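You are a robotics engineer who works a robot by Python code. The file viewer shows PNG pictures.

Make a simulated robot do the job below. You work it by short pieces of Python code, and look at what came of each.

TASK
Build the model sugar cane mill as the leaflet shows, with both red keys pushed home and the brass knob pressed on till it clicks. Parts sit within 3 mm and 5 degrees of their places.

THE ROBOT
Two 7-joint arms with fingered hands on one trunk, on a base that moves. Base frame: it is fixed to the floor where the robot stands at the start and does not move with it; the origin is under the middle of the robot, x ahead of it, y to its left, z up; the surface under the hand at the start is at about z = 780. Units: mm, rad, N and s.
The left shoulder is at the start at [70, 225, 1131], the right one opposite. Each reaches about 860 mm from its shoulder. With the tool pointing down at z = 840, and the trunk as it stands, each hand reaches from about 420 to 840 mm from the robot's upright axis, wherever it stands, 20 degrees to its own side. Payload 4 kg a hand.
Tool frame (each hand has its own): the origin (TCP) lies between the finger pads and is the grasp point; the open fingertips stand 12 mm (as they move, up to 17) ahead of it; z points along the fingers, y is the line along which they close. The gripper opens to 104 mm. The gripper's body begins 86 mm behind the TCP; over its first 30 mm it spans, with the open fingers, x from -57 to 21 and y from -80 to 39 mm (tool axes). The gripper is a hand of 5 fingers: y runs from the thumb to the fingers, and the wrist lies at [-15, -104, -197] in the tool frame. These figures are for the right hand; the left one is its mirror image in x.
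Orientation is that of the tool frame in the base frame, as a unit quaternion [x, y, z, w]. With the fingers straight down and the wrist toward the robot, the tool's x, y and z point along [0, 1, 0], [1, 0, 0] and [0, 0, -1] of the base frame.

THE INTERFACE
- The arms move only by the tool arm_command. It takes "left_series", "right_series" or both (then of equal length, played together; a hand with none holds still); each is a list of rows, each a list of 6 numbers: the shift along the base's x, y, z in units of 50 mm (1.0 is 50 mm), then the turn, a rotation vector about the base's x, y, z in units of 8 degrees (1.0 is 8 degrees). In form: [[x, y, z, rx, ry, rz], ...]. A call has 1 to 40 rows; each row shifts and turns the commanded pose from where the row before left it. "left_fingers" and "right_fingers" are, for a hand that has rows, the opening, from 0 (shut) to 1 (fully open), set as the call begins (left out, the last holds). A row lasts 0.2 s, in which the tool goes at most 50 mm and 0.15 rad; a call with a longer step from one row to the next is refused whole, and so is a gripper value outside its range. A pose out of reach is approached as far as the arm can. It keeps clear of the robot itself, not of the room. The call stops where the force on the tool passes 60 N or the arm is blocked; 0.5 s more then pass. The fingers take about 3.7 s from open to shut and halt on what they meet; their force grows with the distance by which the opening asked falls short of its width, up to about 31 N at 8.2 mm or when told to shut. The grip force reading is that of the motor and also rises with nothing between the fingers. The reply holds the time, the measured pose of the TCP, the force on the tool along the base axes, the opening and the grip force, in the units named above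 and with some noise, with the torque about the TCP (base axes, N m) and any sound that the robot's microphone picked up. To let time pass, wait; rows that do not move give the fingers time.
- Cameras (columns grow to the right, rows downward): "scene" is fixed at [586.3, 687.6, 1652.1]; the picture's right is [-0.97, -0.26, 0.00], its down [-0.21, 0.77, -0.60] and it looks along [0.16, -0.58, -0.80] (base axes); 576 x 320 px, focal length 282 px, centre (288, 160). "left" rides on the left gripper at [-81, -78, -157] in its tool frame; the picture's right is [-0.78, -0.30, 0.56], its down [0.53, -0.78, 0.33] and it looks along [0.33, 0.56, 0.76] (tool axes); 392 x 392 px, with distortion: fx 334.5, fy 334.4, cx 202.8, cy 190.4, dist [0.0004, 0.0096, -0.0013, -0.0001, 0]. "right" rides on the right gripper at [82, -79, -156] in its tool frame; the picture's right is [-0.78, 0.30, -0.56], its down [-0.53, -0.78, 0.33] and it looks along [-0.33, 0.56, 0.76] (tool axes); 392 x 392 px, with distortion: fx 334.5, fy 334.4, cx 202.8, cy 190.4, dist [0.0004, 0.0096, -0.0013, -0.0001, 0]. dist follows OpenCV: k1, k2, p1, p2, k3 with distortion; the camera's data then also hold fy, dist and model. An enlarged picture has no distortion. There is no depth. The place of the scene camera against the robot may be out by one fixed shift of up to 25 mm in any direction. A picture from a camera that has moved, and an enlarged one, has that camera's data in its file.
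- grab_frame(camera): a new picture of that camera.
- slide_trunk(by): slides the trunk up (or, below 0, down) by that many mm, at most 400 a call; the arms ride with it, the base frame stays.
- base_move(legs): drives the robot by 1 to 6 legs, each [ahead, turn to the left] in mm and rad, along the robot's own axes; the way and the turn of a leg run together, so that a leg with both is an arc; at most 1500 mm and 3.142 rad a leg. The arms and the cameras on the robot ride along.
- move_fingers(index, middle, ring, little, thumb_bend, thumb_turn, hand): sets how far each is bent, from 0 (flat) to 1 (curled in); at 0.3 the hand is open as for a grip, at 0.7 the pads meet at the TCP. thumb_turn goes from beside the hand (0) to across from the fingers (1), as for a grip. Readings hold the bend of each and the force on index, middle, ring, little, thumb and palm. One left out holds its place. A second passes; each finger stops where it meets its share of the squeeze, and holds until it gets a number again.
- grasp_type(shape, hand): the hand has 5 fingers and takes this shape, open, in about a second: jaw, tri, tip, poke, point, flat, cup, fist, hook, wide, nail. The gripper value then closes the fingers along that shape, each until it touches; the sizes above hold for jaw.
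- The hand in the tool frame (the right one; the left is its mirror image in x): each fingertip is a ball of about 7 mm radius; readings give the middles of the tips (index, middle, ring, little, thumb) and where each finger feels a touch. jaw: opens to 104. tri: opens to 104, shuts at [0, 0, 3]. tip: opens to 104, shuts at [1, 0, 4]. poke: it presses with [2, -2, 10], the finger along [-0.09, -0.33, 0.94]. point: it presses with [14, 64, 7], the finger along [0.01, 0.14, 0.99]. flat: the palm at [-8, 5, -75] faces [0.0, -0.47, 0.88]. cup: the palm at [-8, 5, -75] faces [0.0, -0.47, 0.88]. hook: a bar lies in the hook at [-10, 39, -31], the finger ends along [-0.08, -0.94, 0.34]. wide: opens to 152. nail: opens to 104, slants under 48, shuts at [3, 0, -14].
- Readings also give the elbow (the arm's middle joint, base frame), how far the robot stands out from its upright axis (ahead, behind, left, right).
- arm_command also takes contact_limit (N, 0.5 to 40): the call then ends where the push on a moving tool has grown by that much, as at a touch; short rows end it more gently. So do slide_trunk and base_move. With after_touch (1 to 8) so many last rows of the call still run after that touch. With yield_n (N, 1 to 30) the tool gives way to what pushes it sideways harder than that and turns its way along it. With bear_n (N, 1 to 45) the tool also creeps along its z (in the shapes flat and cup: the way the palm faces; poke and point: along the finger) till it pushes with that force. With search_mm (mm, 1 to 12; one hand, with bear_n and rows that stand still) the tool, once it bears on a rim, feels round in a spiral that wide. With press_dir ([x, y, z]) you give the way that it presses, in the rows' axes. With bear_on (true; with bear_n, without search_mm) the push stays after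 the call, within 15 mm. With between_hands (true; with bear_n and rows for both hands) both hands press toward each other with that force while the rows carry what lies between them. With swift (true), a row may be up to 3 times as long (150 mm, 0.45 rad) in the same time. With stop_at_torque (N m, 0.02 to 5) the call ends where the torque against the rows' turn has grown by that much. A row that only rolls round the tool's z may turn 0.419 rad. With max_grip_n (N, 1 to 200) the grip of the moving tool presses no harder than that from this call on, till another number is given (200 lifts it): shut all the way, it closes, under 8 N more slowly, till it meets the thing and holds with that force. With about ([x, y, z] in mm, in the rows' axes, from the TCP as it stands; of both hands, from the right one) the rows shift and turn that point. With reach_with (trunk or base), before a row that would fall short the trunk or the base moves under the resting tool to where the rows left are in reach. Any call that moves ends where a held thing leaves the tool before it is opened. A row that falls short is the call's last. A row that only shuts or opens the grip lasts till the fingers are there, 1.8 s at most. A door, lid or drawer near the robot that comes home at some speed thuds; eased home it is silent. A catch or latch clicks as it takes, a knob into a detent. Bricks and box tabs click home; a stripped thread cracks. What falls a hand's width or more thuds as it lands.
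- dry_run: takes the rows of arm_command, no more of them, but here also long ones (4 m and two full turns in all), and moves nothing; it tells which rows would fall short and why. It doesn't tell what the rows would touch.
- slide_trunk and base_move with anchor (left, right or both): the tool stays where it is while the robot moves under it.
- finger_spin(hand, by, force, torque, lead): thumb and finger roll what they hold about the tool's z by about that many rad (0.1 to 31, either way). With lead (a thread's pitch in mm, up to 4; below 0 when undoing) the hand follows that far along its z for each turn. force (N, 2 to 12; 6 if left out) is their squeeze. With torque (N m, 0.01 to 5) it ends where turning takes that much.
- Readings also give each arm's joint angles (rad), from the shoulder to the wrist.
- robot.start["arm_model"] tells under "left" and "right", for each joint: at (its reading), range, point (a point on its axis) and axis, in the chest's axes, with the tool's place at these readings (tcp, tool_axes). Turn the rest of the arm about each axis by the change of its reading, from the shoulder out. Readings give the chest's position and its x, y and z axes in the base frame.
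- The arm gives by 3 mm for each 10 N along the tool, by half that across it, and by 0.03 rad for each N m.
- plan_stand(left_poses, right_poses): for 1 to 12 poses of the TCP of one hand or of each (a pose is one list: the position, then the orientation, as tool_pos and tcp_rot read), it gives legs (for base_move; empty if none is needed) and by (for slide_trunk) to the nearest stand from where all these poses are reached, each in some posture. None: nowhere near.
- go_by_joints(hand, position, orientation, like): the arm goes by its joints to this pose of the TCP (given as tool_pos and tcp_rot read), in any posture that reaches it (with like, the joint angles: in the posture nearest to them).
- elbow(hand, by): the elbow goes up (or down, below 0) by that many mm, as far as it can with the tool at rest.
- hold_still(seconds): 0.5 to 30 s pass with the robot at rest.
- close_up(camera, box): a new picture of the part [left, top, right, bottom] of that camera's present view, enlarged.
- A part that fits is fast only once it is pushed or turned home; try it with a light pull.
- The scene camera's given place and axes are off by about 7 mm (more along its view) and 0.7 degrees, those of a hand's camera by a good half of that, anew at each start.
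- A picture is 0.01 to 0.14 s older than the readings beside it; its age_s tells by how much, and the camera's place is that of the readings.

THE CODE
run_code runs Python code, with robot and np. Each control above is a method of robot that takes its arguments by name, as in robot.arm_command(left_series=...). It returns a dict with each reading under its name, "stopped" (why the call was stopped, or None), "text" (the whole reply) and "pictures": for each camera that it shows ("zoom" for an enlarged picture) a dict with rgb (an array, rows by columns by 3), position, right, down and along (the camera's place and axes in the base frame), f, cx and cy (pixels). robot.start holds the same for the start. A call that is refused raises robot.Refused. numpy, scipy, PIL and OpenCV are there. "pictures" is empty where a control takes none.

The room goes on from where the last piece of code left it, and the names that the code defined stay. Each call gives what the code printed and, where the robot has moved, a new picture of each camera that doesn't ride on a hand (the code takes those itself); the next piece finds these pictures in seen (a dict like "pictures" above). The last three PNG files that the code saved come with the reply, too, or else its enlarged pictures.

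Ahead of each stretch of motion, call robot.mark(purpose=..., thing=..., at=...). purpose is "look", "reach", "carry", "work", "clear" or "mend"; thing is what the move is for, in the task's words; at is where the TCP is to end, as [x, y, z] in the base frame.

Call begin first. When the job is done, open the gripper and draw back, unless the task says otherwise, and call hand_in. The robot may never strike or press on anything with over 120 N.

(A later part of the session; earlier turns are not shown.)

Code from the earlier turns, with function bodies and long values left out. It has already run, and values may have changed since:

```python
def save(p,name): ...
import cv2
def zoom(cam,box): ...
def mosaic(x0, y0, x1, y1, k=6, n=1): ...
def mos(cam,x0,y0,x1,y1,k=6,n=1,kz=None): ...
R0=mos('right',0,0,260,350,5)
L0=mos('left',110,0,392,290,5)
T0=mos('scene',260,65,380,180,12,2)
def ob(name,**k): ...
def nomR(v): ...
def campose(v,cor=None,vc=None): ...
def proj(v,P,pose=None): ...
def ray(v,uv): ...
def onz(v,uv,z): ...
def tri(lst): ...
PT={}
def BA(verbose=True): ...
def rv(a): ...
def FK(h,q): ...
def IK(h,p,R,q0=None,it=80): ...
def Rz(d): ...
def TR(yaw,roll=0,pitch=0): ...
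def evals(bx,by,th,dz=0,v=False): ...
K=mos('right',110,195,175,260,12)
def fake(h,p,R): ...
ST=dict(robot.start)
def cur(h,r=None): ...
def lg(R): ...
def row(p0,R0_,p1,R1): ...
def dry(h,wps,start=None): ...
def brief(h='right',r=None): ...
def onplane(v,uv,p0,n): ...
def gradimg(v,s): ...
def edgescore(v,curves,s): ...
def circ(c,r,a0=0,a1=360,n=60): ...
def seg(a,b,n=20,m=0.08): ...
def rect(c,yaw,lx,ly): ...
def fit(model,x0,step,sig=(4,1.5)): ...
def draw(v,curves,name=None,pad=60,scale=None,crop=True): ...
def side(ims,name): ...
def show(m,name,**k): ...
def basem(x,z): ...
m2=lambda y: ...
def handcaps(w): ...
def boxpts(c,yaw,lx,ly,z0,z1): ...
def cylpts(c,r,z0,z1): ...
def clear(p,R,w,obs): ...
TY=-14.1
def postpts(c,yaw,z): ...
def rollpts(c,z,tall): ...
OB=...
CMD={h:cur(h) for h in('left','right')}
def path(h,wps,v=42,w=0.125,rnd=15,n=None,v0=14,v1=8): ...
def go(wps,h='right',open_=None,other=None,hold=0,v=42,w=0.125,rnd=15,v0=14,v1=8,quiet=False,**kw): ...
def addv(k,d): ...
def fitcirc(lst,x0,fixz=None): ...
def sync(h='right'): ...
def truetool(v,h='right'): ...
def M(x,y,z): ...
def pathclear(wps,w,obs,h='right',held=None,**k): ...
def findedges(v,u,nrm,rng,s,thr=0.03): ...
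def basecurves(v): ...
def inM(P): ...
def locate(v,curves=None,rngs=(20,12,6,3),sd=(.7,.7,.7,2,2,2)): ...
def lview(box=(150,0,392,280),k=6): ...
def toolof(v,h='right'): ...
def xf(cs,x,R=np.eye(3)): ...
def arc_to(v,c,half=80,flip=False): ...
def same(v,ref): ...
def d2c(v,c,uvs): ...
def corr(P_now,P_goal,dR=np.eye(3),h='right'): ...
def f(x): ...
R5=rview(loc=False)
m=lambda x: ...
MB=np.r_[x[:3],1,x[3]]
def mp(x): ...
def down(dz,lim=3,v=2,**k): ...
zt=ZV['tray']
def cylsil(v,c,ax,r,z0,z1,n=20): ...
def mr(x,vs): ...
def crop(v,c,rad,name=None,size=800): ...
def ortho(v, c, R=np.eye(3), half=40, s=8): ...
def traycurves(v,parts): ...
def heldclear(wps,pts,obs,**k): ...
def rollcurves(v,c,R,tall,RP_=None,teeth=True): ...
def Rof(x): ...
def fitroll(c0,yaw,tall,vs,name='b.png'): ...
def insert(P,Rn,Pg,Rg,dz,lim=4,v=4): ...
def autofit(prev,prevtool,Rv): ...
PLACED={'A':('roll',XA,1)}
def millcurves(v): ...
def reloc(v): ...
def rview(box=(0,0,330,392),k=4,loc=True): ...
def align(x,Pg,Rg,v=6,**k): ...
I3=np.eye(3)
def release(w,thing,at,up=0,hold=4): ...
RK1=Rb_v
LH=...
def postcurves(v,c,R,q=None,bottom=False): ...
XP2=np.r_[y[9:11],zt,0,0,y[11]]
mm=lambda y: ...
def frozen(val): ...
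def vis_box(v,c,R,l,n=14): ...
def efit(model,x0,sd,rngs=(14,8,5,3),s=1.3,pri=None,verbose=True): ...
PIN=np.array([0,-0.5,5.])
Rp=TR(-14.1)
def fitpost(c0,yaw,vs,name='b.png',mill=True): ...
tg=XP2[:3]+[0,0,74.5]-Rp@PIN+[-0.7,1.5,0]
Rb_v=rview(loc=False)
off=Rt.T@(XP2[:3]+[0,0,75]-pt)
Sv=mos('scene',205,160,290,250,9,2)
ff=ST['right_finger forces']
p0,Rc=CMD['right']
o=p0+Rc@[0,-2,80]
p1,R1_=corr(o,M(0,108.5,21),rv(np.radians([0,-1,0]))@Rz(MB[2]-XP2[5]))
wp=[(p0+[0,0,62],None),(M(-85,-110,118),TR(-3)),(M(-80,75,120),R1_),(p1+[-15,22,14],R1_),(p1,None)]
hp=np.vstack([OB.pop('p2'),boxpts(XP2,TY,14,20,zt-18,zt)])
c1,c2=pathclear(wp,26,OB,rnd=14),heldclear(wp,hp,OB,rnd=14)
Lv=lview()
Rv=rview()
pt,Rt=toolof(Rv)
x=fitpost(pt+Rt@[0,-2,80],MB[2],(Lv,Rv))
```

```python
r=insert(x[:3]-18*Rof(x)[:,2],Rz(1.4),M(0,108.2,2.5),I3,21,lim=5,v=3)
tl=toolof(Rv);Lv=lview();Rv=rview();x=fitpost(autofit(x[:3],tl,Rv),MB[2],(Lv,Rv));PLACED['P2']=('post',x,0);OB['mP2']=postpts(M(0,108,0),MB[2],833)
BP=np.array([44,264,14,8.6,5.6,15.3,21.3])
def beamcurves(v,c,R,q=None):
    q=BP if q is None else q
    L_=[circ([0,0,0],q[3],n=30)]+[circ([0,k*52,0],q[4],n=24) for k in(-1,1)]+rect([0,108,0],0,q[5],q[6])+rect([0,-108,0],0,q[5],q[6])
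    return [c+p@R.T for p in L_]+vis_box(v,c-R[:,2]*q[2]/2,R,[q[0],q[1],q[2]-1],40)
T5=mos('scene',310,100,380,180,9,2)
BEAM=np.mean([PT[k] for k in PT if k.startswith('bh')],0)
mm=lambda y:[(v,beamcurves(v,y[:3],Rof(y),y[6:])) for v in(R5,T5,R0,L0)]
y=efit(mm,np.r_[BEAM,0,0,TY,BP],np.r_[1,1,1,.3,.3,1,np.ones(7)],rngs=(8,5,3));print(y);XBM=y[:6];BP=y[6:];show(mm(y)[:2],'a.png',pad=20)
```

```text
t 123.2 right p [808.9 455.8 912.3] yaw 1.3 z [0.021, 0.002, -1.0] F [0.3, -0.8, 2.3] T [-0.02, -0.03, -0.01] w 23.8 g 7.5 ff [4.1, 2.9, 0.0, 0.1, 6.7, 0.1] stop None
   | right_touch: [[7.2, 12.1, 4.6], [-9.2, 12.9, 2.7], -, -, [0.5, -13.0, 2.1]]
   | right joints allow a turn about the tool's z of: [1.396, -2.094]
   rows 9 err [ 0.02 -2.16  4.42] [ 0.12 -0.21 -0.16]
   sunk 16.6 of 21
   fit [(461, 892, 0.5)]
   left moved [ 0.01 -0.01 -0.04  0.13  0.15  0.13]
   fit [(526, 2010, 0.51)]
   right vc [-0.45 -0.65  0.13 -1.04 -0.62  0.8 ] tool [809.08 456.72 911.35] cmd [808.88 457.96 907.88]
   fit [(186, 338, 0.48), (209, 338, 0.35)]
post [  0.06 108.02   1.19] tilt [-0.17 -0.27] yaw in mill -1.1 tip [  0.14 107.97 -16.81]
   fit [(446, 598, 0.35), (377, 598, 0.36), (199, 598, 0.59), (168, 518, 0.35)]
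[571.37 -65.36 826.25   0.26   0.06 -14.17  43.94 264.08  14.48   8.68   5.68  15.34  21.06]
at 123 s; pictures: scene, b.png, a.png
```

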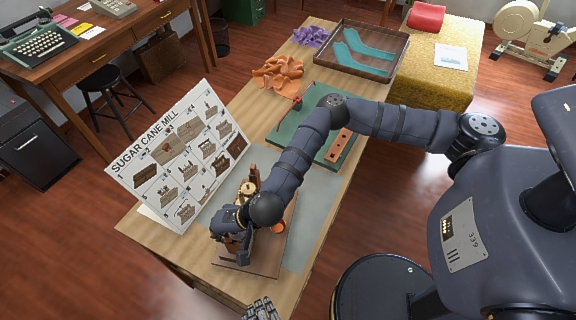

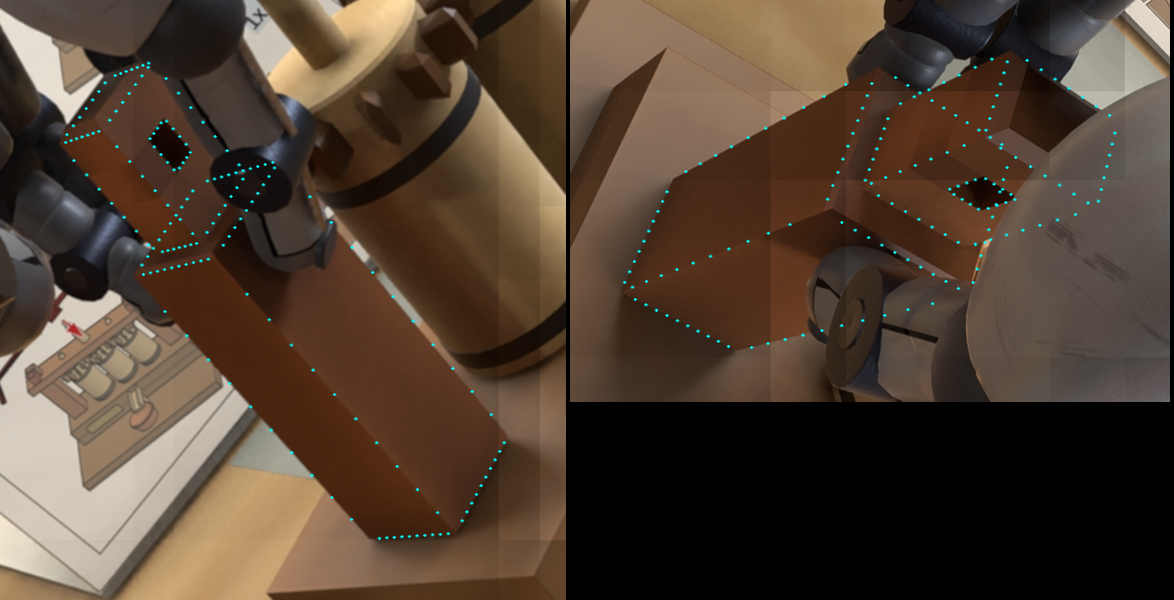

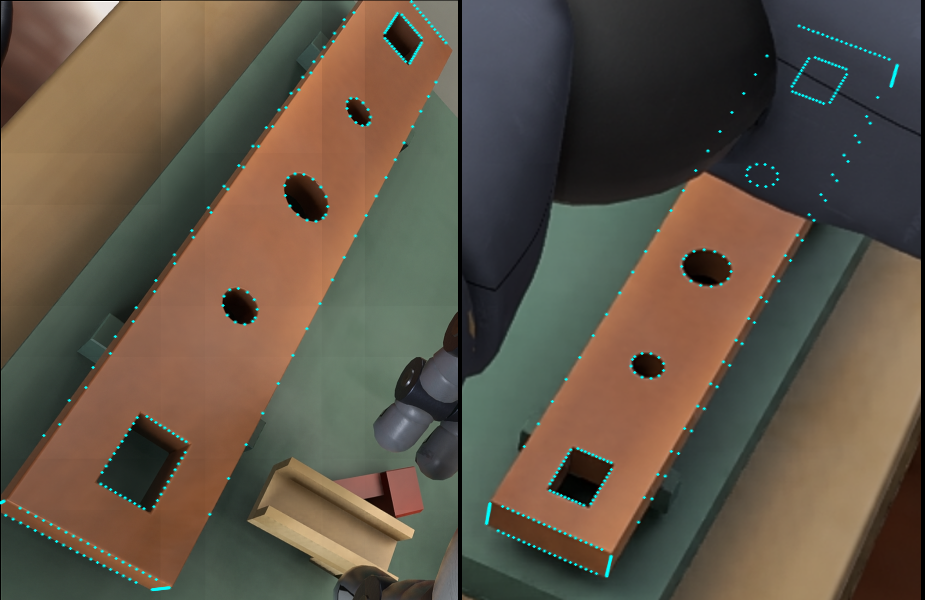

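```python
Rp=TR(-14.1);tg=XBM[:3]-[0,0,6.5]-Rp@PIN+[-0.3,1.2,-1];p0=CMD['right'][0]
wp=[(p0+[0,0,80],CMD['right'][1]),(M(-70,60,175),TR(0)),(tg+[8,20,75],Rp),(tg+[0,0,40],Rp),(tg,Rp)]
print(pathclear(wp,42,OB,rnd=12));t=dry('right',wp);print(t)
assert t[0].startswith('every')
release(42,'second post',p0+[0,0,80])
robot.mark(purpose='reach',thing='top beam',at=[float(x) for x in tg])
r=go(wp,rnd=12,v1=5,open_=60)
Rb_v=rview(loc=False);RK3=Rb_v
print(locate(Rb_v,beamcurves(Rb_v,XBM[:3],Rof(XBM)),rngs=(22,14,8,4),sd=(1.2,1.2,1.2,2,2,2)))
pt,Rt=toolof(Rb_v);off=Rt.T@(XBM[:3]-[0,0,6.5]-pt);print(off)
draw(Rb_v,beamcurves(Rb_v,XBM[:3],Rof(XBM)),'a.png',crop=False,scale=.5)
def survey():
    global Lv,Sv
    Lv=lview();Sv=mos('scene',195,160,300,285,9,2)
    print('scene',locate(Sv,sd=(.5,.5,.5,.5,.5,.5)))
    for k,(t,x_,tall) in list(PLACED.items()):
        print(k,end='');PLACED[k]=(t,fitroll(x_[:3],x_[5],tall,(Lv,Sv)) if t=='roll' else fitpost(x_[:3],x_[5],(Lv,Sv)),tall)
    side([cv2.resize(Lv['rgb'],None,fx=.5,fy=.5),cv2.resize(Sv['rgb'],None,fx=.75,fy=.75)],'b.png')
survey()
```

```text
{'mC': 14.2, 'mP2': 3.8, 'beam': -5.4}
('every row is in reach\nright fingertips at the last pose, as now bent (base frame): [[589.0, -60.0, 818.0], [586.0, -77.0, 819.0], [561.0, -88.0, 888.0], [556.0, -98.0, 892.0], [553.0, -59.0, 820.0]]', 8)
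t 129.4 right p [571.  -65.8 826.3] yaw -14.2 z [0.004, -0.002, -1.0] F [-0.6, 0.5, -1.5] T [0.0, 0.0, -0.02] w 57.8 g 0.0 ff [0.0, 0.0, 0.1, 0.0, 0.0, 0.0] stop None
   | right joints allow a turn about the tool's z of: [1.92, -0.349]
   rows 21 err [-0.55 -1.52  2.55] [-0.11 -0.23 -0.12]
   fit [(236, 518, 0.36)]
[ 0.75 -1.08  1.02  0.46 -0.56  1.6 ]
[0.32 0.1  5.39]
   fit [(444, 892, 0.44)]
   left moved [ 0.   -0.08 -0.01  0.12 -0.31  0.19]
   fit [(463, 892, 0.33)]
scene [ 0.11 -0.03 -0.56 -0.03  0.03 -0.01]
A   fit [(177, 260, 0.38), (166, 260, 0.33)]
   fit [(229, 372, 0.43), (228, 372, 0.35)]
roller [ 0.04 -0.03  1.13] tilt [-0.18  0.07] yaw in mill 31.0 tip [  0.02  -0.09 -16.87]
B   fit [(170, 260, 0.33), (161, 260, 0.29)]
   fit [(228, 372, 0.43), (188, 372, 0.34)]
roller [  0.25 -51.76   1.23] tilt [-0.21  0.08] yaw in mill -16.1 tip [  0.23 -51.82 -16.77]
C   fit [(230, 260, 0.3), (186, 260, 0.28)]
   fit [(305, 372, 0.34), (256, 372, 0.31)]
roller [-0.06 52.23  1.12] tilt [-0.18  0.06] yaw in mill 46.1 tip [ -0.08  52.17 -16.88]
P1   fit [(218, 338, 0.22), (272, 338, 0.34)]
post [  -0.18 -107.29    1.13] tilt [0.08 0.08] yaw in mill 0.1 tip [  -0.21 -107.27  -16.87]
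P2   fit [(226, 338, 0.44), (268, 338, 0.35)]
post [  0.04 108.04   1.05] tilt [-0.03  0.08] yaw in mill -0.9 tip [  0.01 108.03 -16.95]
at 129 s; pictures: scene, a.png, b.png
```

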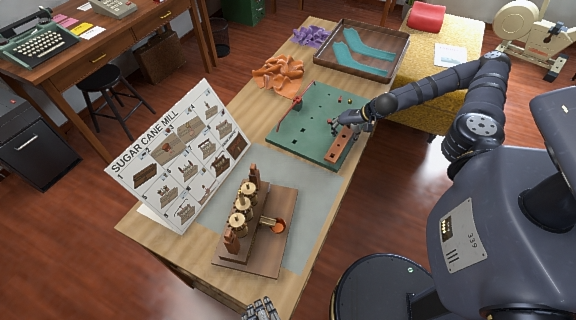

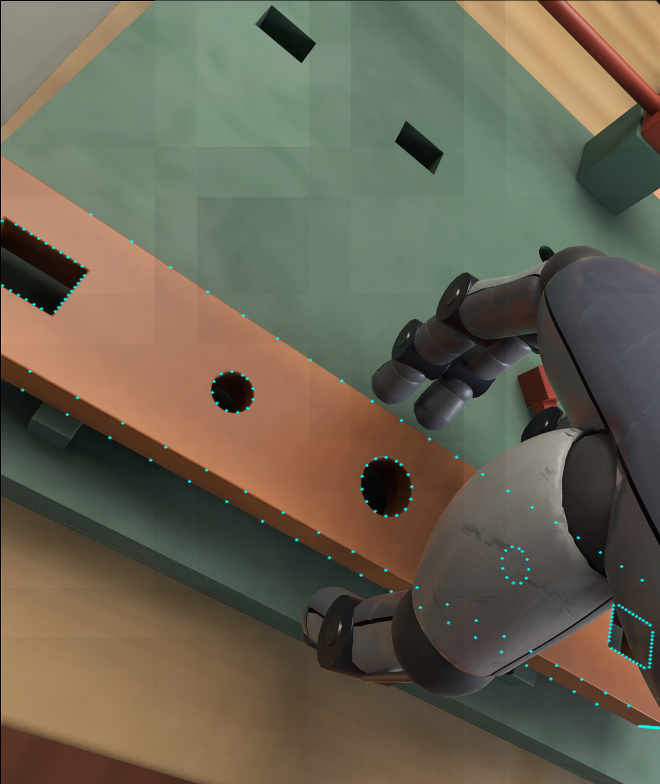

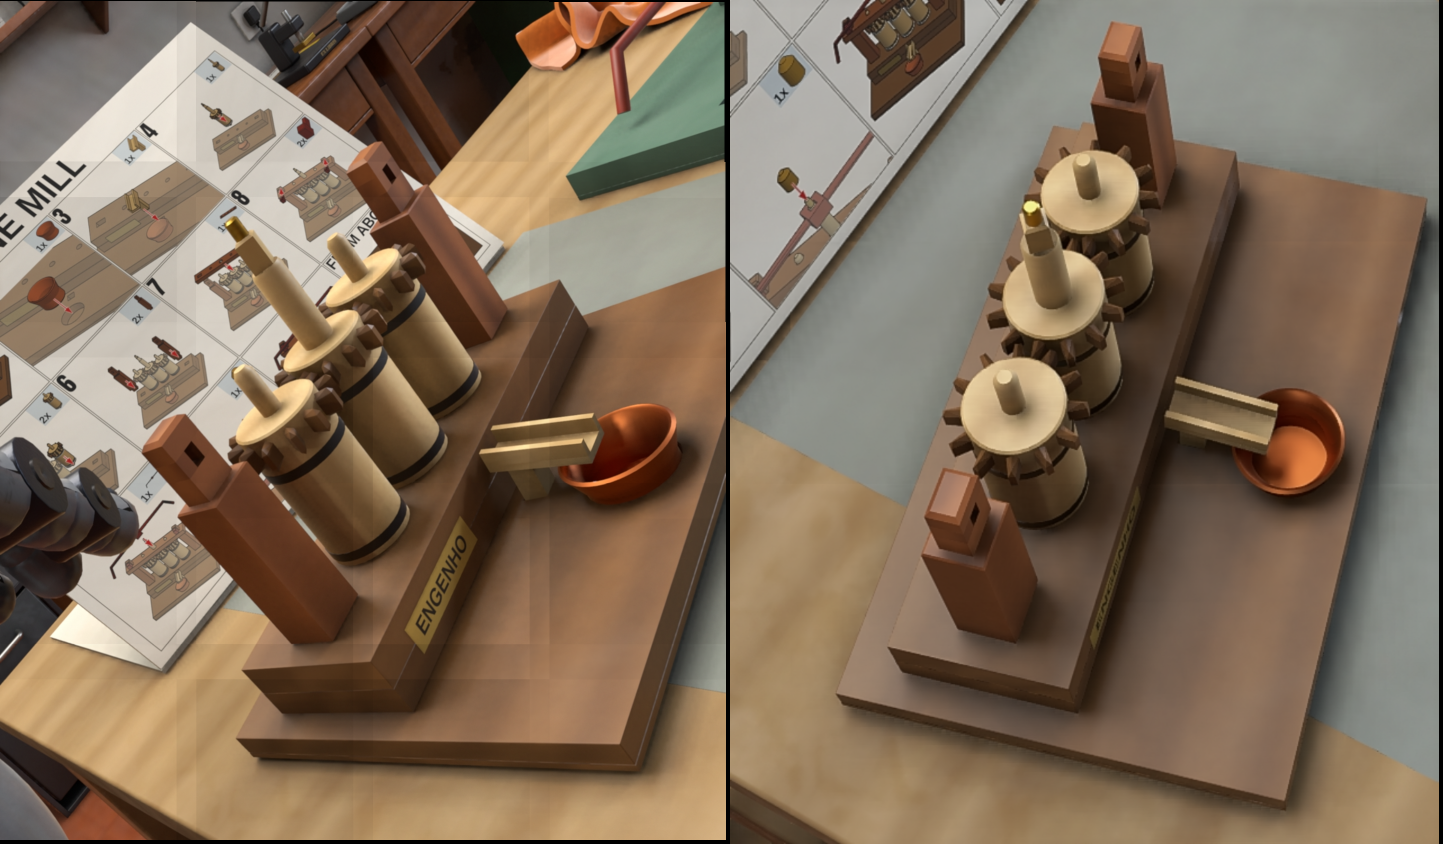

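```python
r=go([(tg,None)],open_=34,max_grip_n=13,hold=2)
ff=ST['right_finger forces'];assert min(ff[0],ff[1])>1 and ff[4]>6
p0,Rc=CMD['right'];o=p0+Rc@[0.3,-0.3,-2.5]
p1,R1_=corr(o,M(0,0,176),Rz(MB[2]-XBM[5]))
wp=[(p0+[0,0,60],None),([650,70,985],TR(-6)),(p1+[-45,-70,14],R1_),(p1+[0,0,10],R1_),(p1,None)]
hp=OB.pop('beam')+np.r_[XBM[:2]-[569.6,-59.4],0];c1,c2=pathclear(wp,44,OB,rnd=12),heldclear(wp,hp,OB,rnd=12);print(c1,c2)
robot.mark(purpose='carry',thing='top beam',at=[float(x) for x in p1+[0,0,-76]])
r=go(wp,v0=3,v1=3,rnd=12,v=32)
Lv=lview();Rv=rview();Sv=mos('scene',195,150,300,285,9,2)
def fitbeam(c0,yaw,vs,name='b.png',t0=(0,0)):
    m=lambda x:[(v,beamcurves(v,x[:3],Rof(x))) for v in vs]
    x=efit(m,np.r_[c0,t0,yaw],[3,3,3,3,3,3],rngs=(30,20,12,8,5,3));show(m(x),name,pad=30)
    print('beam',inM(x[:3]),'tilt',x[3:5],'yaw in mill',round(x[5]-MB[2],2),'mortises',[inM(x[:3]+Rof(x)@[0,k*108,-14]) for k in(-1,1)]);return x
pt,Rt=toolof(Rv);x=fitbeam(pt+Rt@[0.3,-0.3,-1],MB[2],(Lv,Rv,Sv))
```

```text
t 130.9 right p [571.2 -65.9 826.6] yaw -14.2 z [0.004, -0.002, -1.0] F [-0.1, 0.0, -1.1] T [-0.01, 0.0, 0.0] w 39.6 g 13.2 ff [6.3, 5.8, 0.0, 0.1, 11.7, 0.1] stop None
   | right_mean force: [0.46, 0.03, -0.06]
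   | right_touch: [[7.5, 22.7, 3.9], [-9.1, 21.7, 3.4], -, -, [0.6, -21.7, 3.6]]
   | right joints allow a turn about the tool's z of: [1.92, -0.349]
   rows 1 err [-0.35 -1.62  2.85] [-0.11 -0.23 -0.12]
{'mA': 18.6} {'mA': 17.9}
t 136.2 right p [ 813.   347.  1007.7] yaw 2.4 z [0.004, -0.007, -1.0] F [0.1, 0.9, -1.1] T [0.01, 0.0, 0.02] w 39.5 g 12.8 ff [6.4, 5.5, 0.0, 0.0, 11.8, 0.1] stop None
   | right_touch: [[8.4, 23.0, 4.2], [-6.9, 21.9, 3.9], -, -, [2.0, -21.5, 3.3]]
   | right joints allow a turn about the tool's z of: [1.92, -2.443]
   rows 22 err [-0.17 -1.12  3.51] [-0.4  -0.25 -0.4 ]
   fit [(429, 892, 0.54)]
   left moved [-0.02  0.2  -0.05 -0.43  0.13 -0.24]
   fit [(667, 2268, 0.46)]
   right vc [-0.09 -1.21 -1.69 -1.21 -0.46 -0.37] tool [ 813.01  346.69 1006.45] cmd [ 813.17  348.12 1004.19]
   fit [(440, 598, 0.49), (170, 518, 0.87), (283, 598, 0.72)]
beam [ -0.59  -0.48 177.16] tilt [1.   0.19] yaw in mill -1.36 mortises [array([  -3.19, -108.19,  161.26]), array([  1.95, 107.72, 165.06])]
at 136 s; pictures: scene, b.png
```

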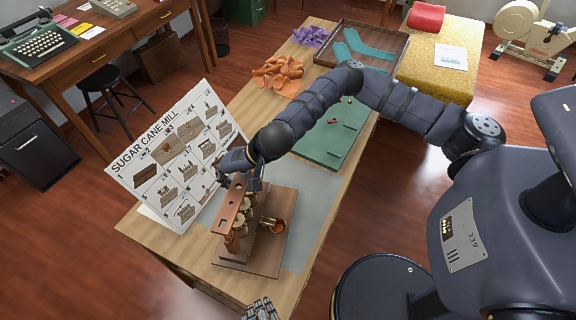

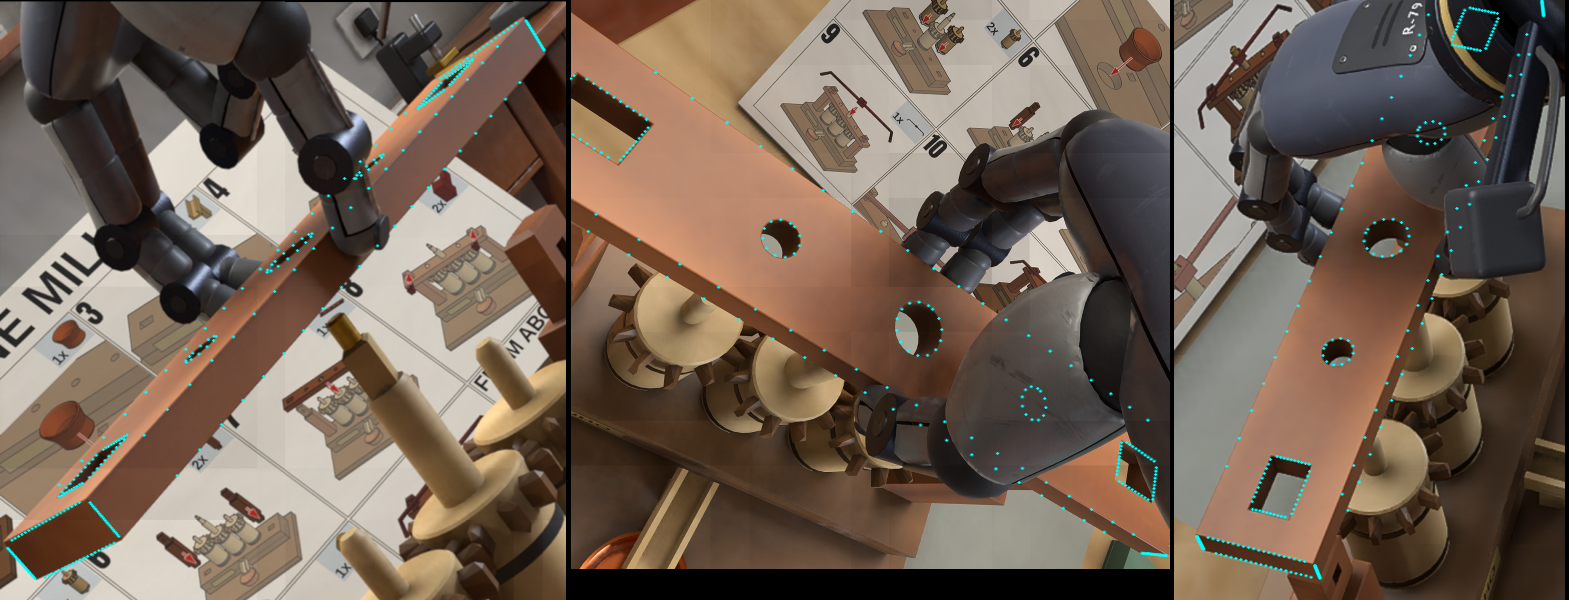

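```python
p1,R1_=corr(x[:3],M(0.1,0.3,165),Rz(MB[2])@Rof(x).T)
r=go([(p1,R1_),(p1-[0,0,21],None)],v=5,w=.04,rnd=1,contact_limit=3)
Lv=lview();Rv=rview();Sv=mos('scene',195,150,300,285,9,2);x=fitbeam(M(0,0,144),MB[2],(Lv,Rv,Sv))
```

```text
t 138.1 right p [812.3 346.9 975.3] yaw 4.0 z [0.005, -0.013, -1.0] F [0.6, 0.3, -1.3] T [-0.02, 0.05, 0.01] w 39.1 g 13.2 ff [6.1, 6.0, 0.1, 0.0, 12.0, 0.0] stop None
   | right_touch: [[9.0, 22.7, 4.1], [-8.9, 22.0, 3.6], -, -, [1.3, -21.9, 2.9]]
   | right joints allow a turn about the tool's z of: [1.92, -2.443]
   rows 7 err [-1.52 -1.99  4.27] [ 0.28 -0.06 -0.22]
   fit [(451, 892, 0.5)]
   left moved [-0.01  0.    0.05  0.11  0.03  0.  ]
   fit [(572, 2268, 0.48)]
   right vc [-0.96 -1.02 -1.08 -1.29 -1.67 -0.12] tool [812.43 346.65 973.98] cmd [813.82 348.89 971.03]
   fit [(460, 598, 0.5), (175, 518, 0.8), (333, 598, 0.56)]
beam [ -1.    -0.94 144.39] tilt [ 0.53 -0.2 ] yaw in mill 0.88 mortises [array([   0.71, -108.79,  129.42]), array([ -2.6 , 107.17, 131.36])]
at 138 s; pictures: scene, b.png
```

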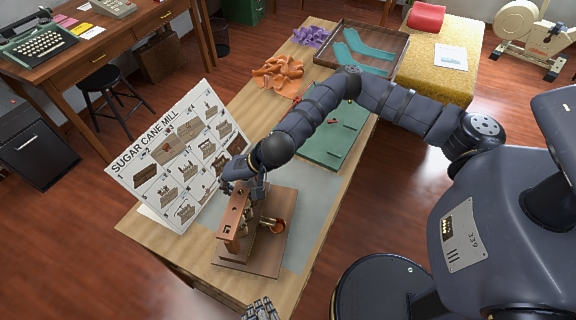

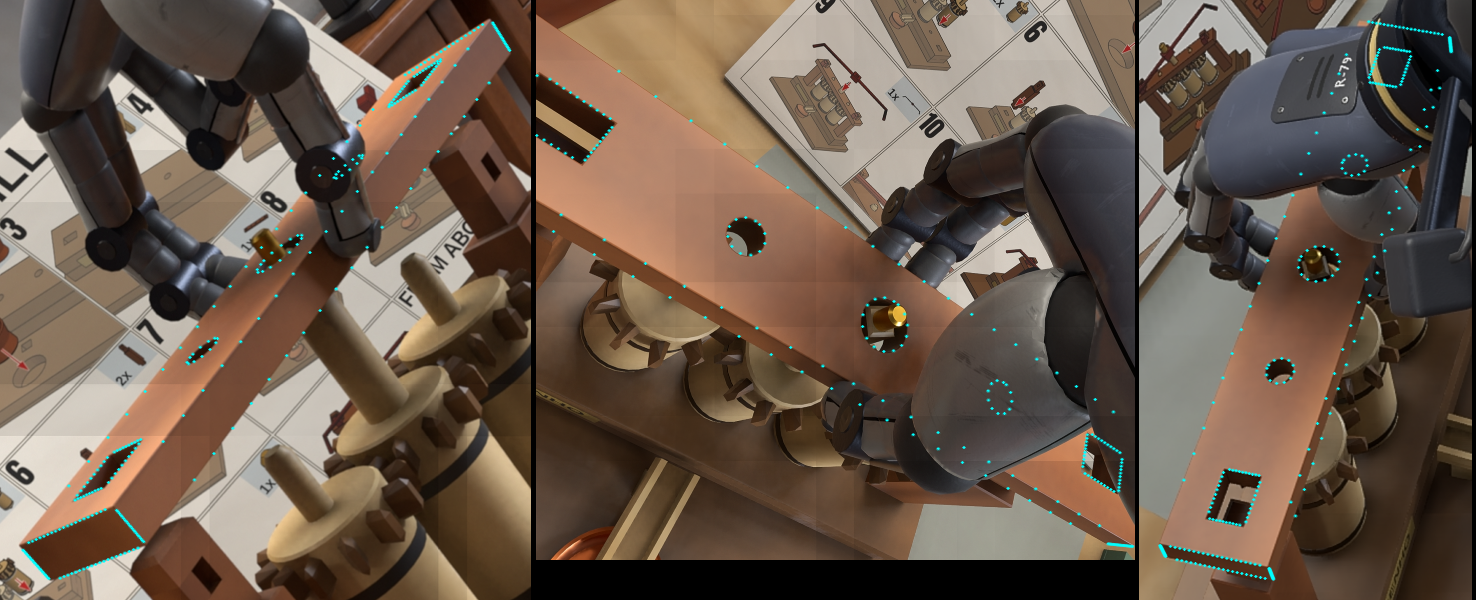

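```python
p1,R1_=corr(x[:3],M(0.2,0.4,143.5),rv(np.radians([-0.45,0,-0.8])))
r=go([(p1,R1_),(p1-[0,0,6.5],None)],v=2.5,w=.02,rnd=.5,contact_limit=3)
Lv=lview();Rv=rview();Sv=mos('scene',195,150,300,285,9,2);x=fitbeam(M(0,0,137.5),MB[2],(Lv,Rv,Sv))
```

```text
t 139.4 right p [813.5 347.4 966.2] yaw 3.5 z [0.008, -0.024, -1.0] F [0.7, 0.4, -2.0] T [-0.01, -0.02, 0.0] w 39.1 g 13.0 ff [6.1, 6.0, 0.1, 0.0, 12.0, 0.0] stop None
   | right_touch: [[9.2, 21.8, 4.4], [-9.1, 22.3, 4.5], -, -, [1.3, -22.4, 3.1]]
   | right joints allow a turn about the tool's z of: [1.92, -2.443]
   rows 4 err [-1.48 -2.83  2.57] [ 0.09 -0.25  0.1 ]
   fit [(447, 892, 0.53)]
   left moved [-0.01 -0.02  0.06  0.1   0.05  0.08]
   fit [(549, 2268, 0.46)]
   right vc [ 0.16 -0.4   0.67 -1.13 -1.07 -0.87] tool [813.74 348.57 966.17] cmd [814.98 350.23 963.63]
   fit [(457, 598, 0.52), (180, 518, 0.64), (340, 598, 0.54)]
beam [  0.41   0.85 136.52] tilt [ 0.02 -0.28] yaw in mill 0.37 mortises [array([   1.18, -107.14,  122.5 ]), array([ -0.23, 108.85, 122.53])]
at 139 s; pictures: scene, b.png
```

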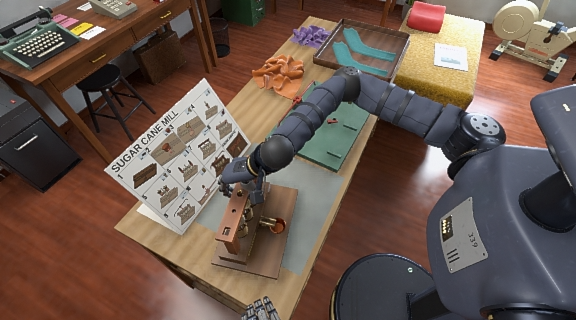

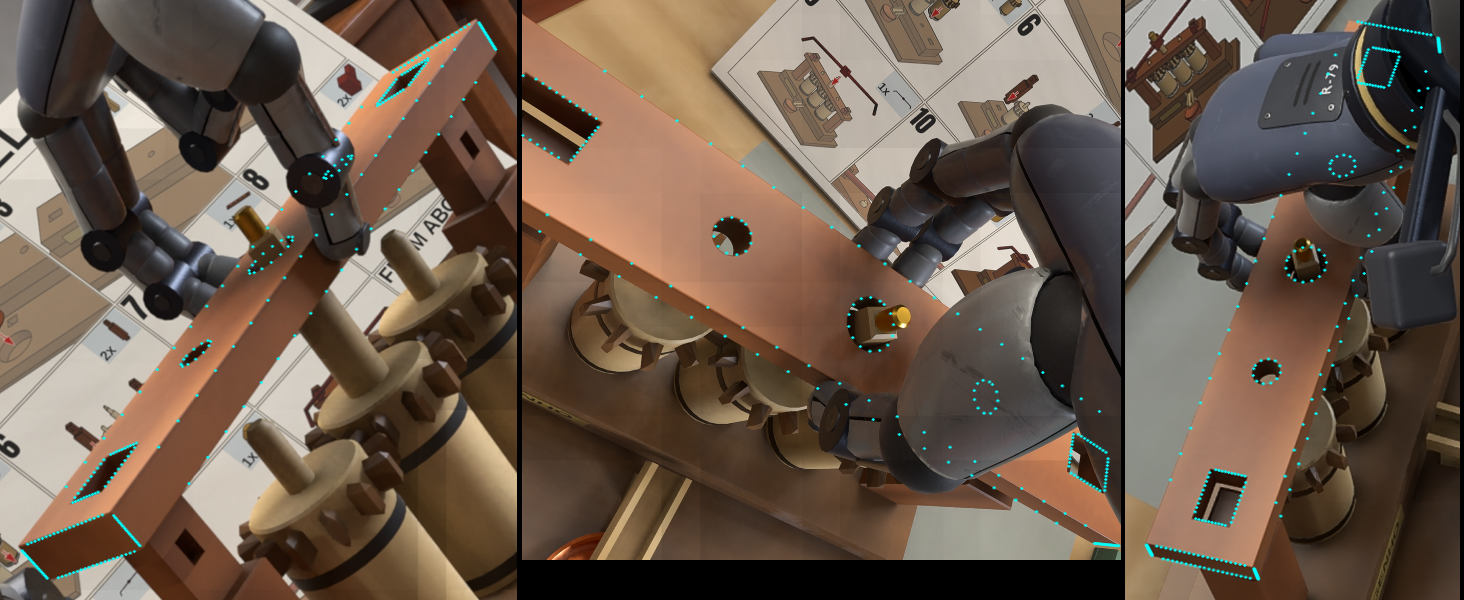

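```python
r=insert(x[:3],Rz(0.3),M(0.05,0.45,135),I3,37,lim=6,v=4)
tl=toolof(Rv);Lv=lview();Rv=rview();Sv=mos('scene',195,150,300,285,9,2);x=fitbeam(autofit(x[:3],tl,Rv),MB[2],(Lv,Rv,Sv))
```

```text
t 141.8 right p [813.6 348.6 929.8] yaw 3.0 z [0.009, -0.02, -1.0] F [0.3, 0.4, 1.6] T [0.03, 0.02, -0.04] w 39.1 g 12.7 ff [6.4, 6.1, 0.1, 0.0, 12.1, 0.0] stop None
   | right_touch: [[9.0, 22.2, 3.8], [-9.7, 22.1, 4.5], -, -, [0.9, -22.3, 3.0]]
   | right joints allow a turn about the tool's z of: [2.094, -2.443]
   rows 10 err [-1.05 -1.2   4.68] [ 0.33 -0.33 -0.09]
   sunk 32.3 of 37
   fit [(446, 892, 0.46)]
   left moved [ 0.01 -0.   -0.09  0.27  0.3  -0.06]
   fit [(544, 2268, 0.68)]
   right vc [ 0.97 -0.78  0.27 -1.72 -1.92 -1.5 ] tool [813.47 348.13 929.84] cmd [814.65 349.8  925.12]
   fit [(324, 598, 0.49), (145, 518, 0.98), (273, 598, 0.55)]
beam [  0.09   0.14 100.3 ] tilt [ 0.06 -0.61] yaw in mill 0.16 mortises [array([   0.54, -107.85,   86.26]), array([ -0.06, 108.15,  86.35])]
at 142 s; pictures: scene, b.png
```

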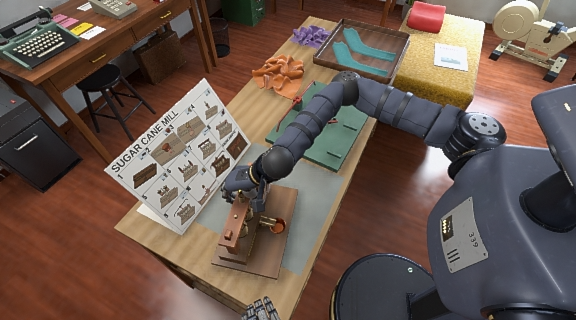

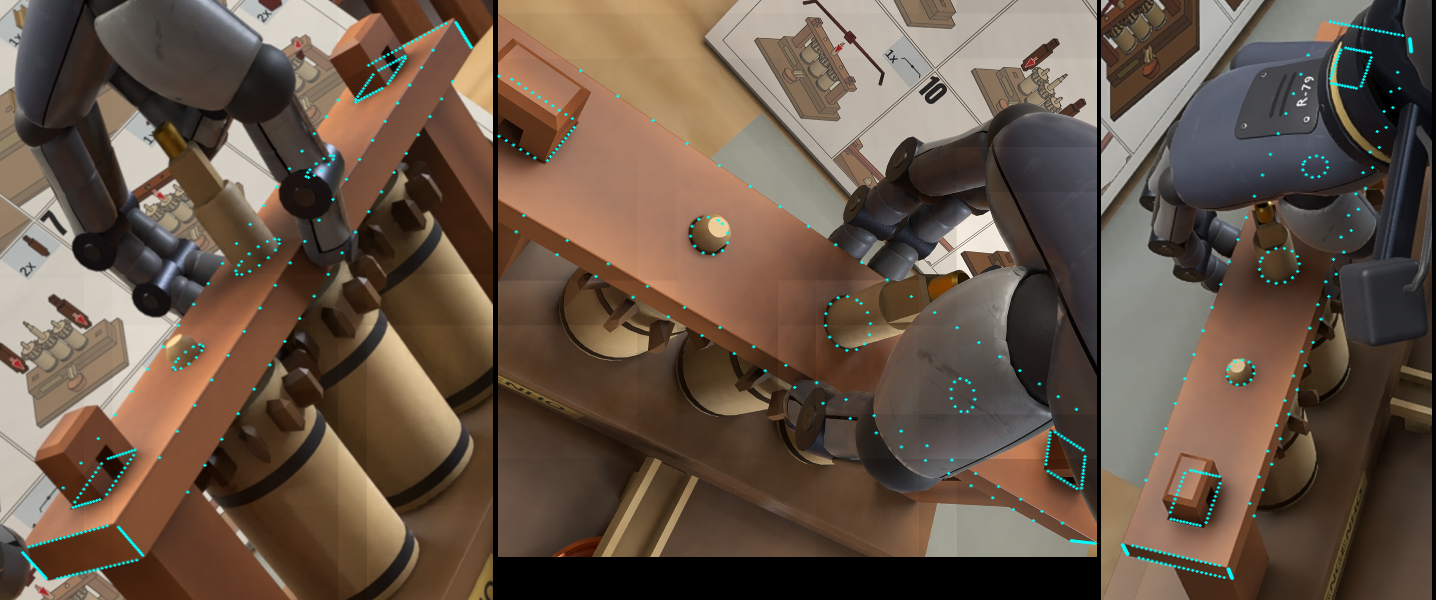

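```python
XBEAM=x
KP=np.array([14,14,16,6,8,0.,24.])
def keycurves(v,c,R,q=None):
    q=KP if q is None else q
    return vis_box(v,c+R@[0,0,q[2]/2],R,q[:3],14)+vis_box(v,c+R@[q[0]/2+q[6]/2,0,q[5]+q[4]/2],R,[q[6],q[3],q[4]],14)
same(K,R0);ZT=800.4
kv=(K,RK1,T0)
c=onz(K,(277,238),816.5);t=onz(K,(480,415),804);print(c,t)
mm=lambda y:[(v,keycurves(v,y[:3],Rz(y[3]),y[4:])) for v in kv]
y=efit(mm,np.r_[c[:2],ZT,np.degrees(np.arctan2(*(t-c)[1::-1])),KP],np.r_[2,2,1,5,np.ones(5),.3,1],rngs=(14,10,6,4,3));print(y);KP=y[4:];XK1=y[:4];show(mm(y),'a.png',pad=40)
Sk=mos('scene',316,88,356,136,18,3)
side([Sk['rgb'],crop(R5,np.array([632,-150,808]),130,size=600)['rgb']],'b.png')
```

```text
[ 620.1  -285.94  816.5 ] [ 619.79 -321.03  804.  ]
   fit [(184, 252, 0.26), (186, 252, 0.35), (157, 252, 0.31)]
[ 619.75 -285.59  801.08  -90.49   14.09   13.11   15.58    5.75    7.71   -0.11   25.22]
at 142 s; pictures: a.png, b.png
```

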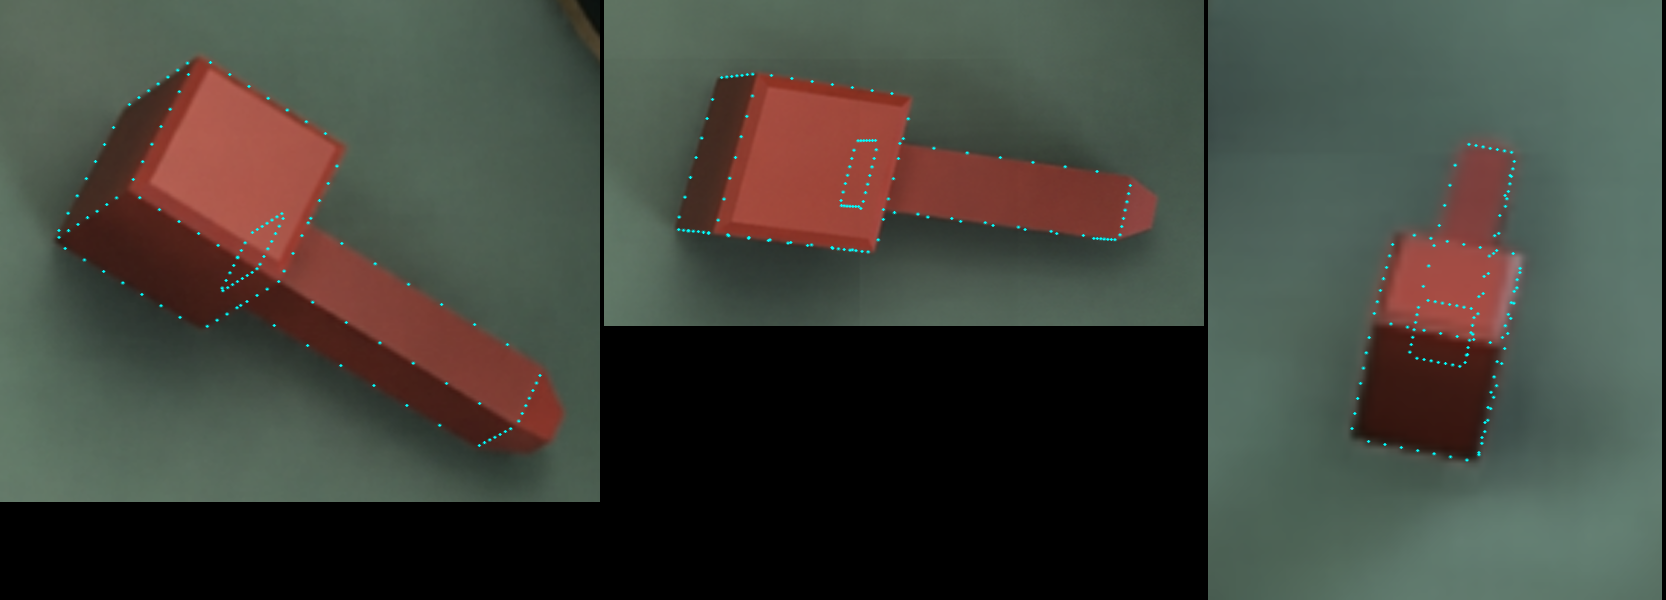

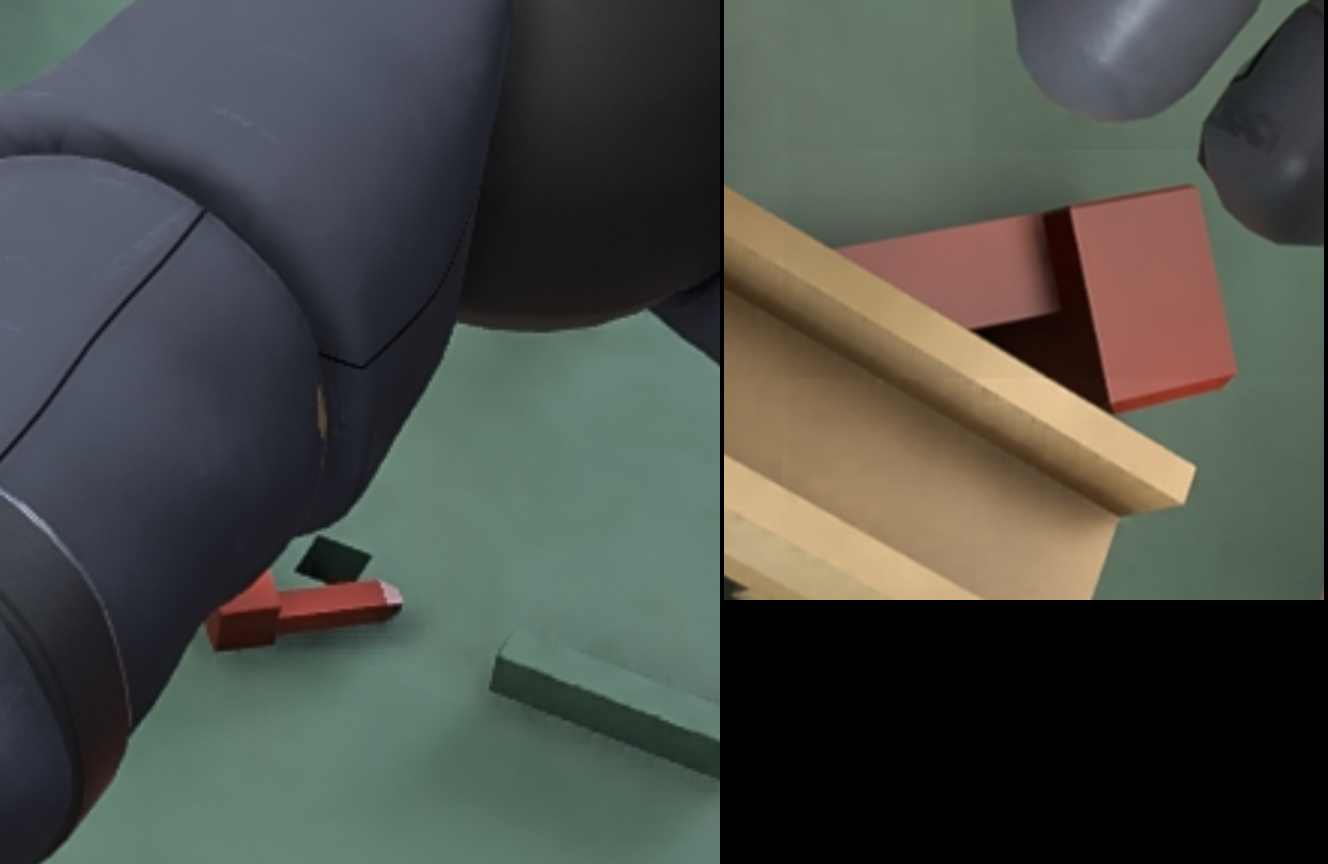

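```python
OB['mBeam']=boxpts(M(0,0,0),MB[2],44,264,917,931)
Rk=TR(XK1[3]+90);gp=XK1[:3]+Rz(XK1[3])@[-1,0,10];tg=gp-Rk@[1,0,5.5];p0=CMD['right'][0]
wp=[(p0+[0,0,88],None),([720,100,990],Rk),(tg+[0,15,85],Rk),(tg+[0,0,50],Rk)]
print(pathclear(wp,58,OB,rnd=12));t=dry('right',[(a,Rk) for a,b in wp]+[(tg,Rk)]);print(t[0][:200])
assert t[0].startswith('every')
release(58,'top beam',p0+[0,0,88],3)
robot.mark(purpose='reach',thing='first red key',at=[float(x) for x in tg])
r=go(wp,rnd=12,v1=5,open_=70)
r=robot.grasp_type(shape='tip',hand='right');ST.update(r);print(ST['right_fingertips'],ST['right_grip_width'])
Rb_v=rview(loc=False)
print(locate(Rb_v,keycurves(Rb_v,XK1[:3],Rz(XK1[3])),rngs=(22,14,8,4),sd=(1.2,1.2,1.2,2,2,2)))
pt,Rt=toolof(Rb_v);print(pt,CMD['right'][0]);draw(Rb_v,keycurves(Rb_v,XK1[:3],Rz(XK1[3])),'a.png',crop=False,scale=.5)
survey();XBEAM=fitbeam(M(0,0,100),MB[2],(Lv,Sv),'c.png')
```

```text
{'mA': 4.2, 'mBeam': 3.4}
every row is in reach
right fingertips at the last pose, as now bent (base frame): [[647.0, -278.0, 810.0], [647.0, -296.0, 810.0], [616.0, -311.0, 879.0], [614.0, -323.0, 884.0], [593.0, -285.0, 811.
t 148.2 right p [ 620.1 -288.   868.5] yaw -0.5 z [0.003, -0.003, -1.0] F [-0.3, 0.4, 0.0] T [0.03, -0.03, -0.01] w 71.0 g 0.0 ff [0.0, 0.0, 0.0, 0.0, 0.0, 0.0] stop None
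   | right joints allow a turn about the tool's z of: [3.491, -1.396]
   rows 22 err [ 0.35 -2.41  1.92] [-0.16 -0.16 -0.  ]
[[2.1, 58.1, 2.1], [-8.7, -3.8, -44.8], [-24.8, -6.9, -54.3], [-35.4, -7.8, -62.2], [0.5, -58.7, 1.4]] 90.8
   fit [(174, 252, 0.14)]
[-0.3   0.23 -0.21  0.03 -0.17 -0.1 ]
[ 619.96 -287.73  868.93] [ 619.75 -285.59  866.58]
   fit [(439, 892, 0.52)]
   left moved [-0.01 -0.08  0.08  0.18 -0.18  0.24]
   fit [(459, 892, 0.37)]
scene [ 0.05 -0.04 -0.58 -0.03  0.05  0.06]
A   fit [(130, 260, 0.49), (85, 260, 0.43)]
   fit [(186, 372, 0.55), (124, 372, 0.44)]
roller [ 0.17 -0.06  1.04] tilt [-0.09  0.09] yaw in mill 30.9 tip [  0.14  -0.09 -16.96]
B   fit [(110, 260, 0.43), (72, 260, 0.45)]
   fit [(171, 372, 0.47), (95, 372, 0.63)]
roller [  0.35 -51.8    1.13] tilt [-0.01  0.1 ] yaw in mill -16.4 tip [  0.32 -51.8  -16.87]
C   fit [(159, 260, 0.42), (78, 260, 0.39)]
   fit [(224, 372, 0.44), (114, 372, 0.47)]
roller [ 0.05 52.24  1.1 ] tilt [-0.13  0.05] yaw in mill 46.1 tip [  0.03  52.2  -16.9 ]
P1   fit [(163, 338, 0.22), (155, 338, 0.46)]
post [  -0.17 -107.34    1.14] tilt [0.13 0.12] yaw in mill 0.1 tip [  -0.21 -107.29  -16.86]
P2   fit [(169, 338, 0.42), (173, 338, 0.35)]
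post [  0.01 108.1    1.12] tilt [-0.03  0.11] yaw in mill -0.8 tip [ -0.02 108.09 -16.88]
   fit [(357, 598, 0.58), (419, 598, 0.39)]
beam [  0.36   0.5  100.44] tilt [0.05 0.05] yaw in mill 0.18 mortises [array([   0.7 , -107.48,   86.33]), array([  0.  , 108.52,  86.54])]
at 149 s; pictures: scene, a.png, b.png, c.png
```

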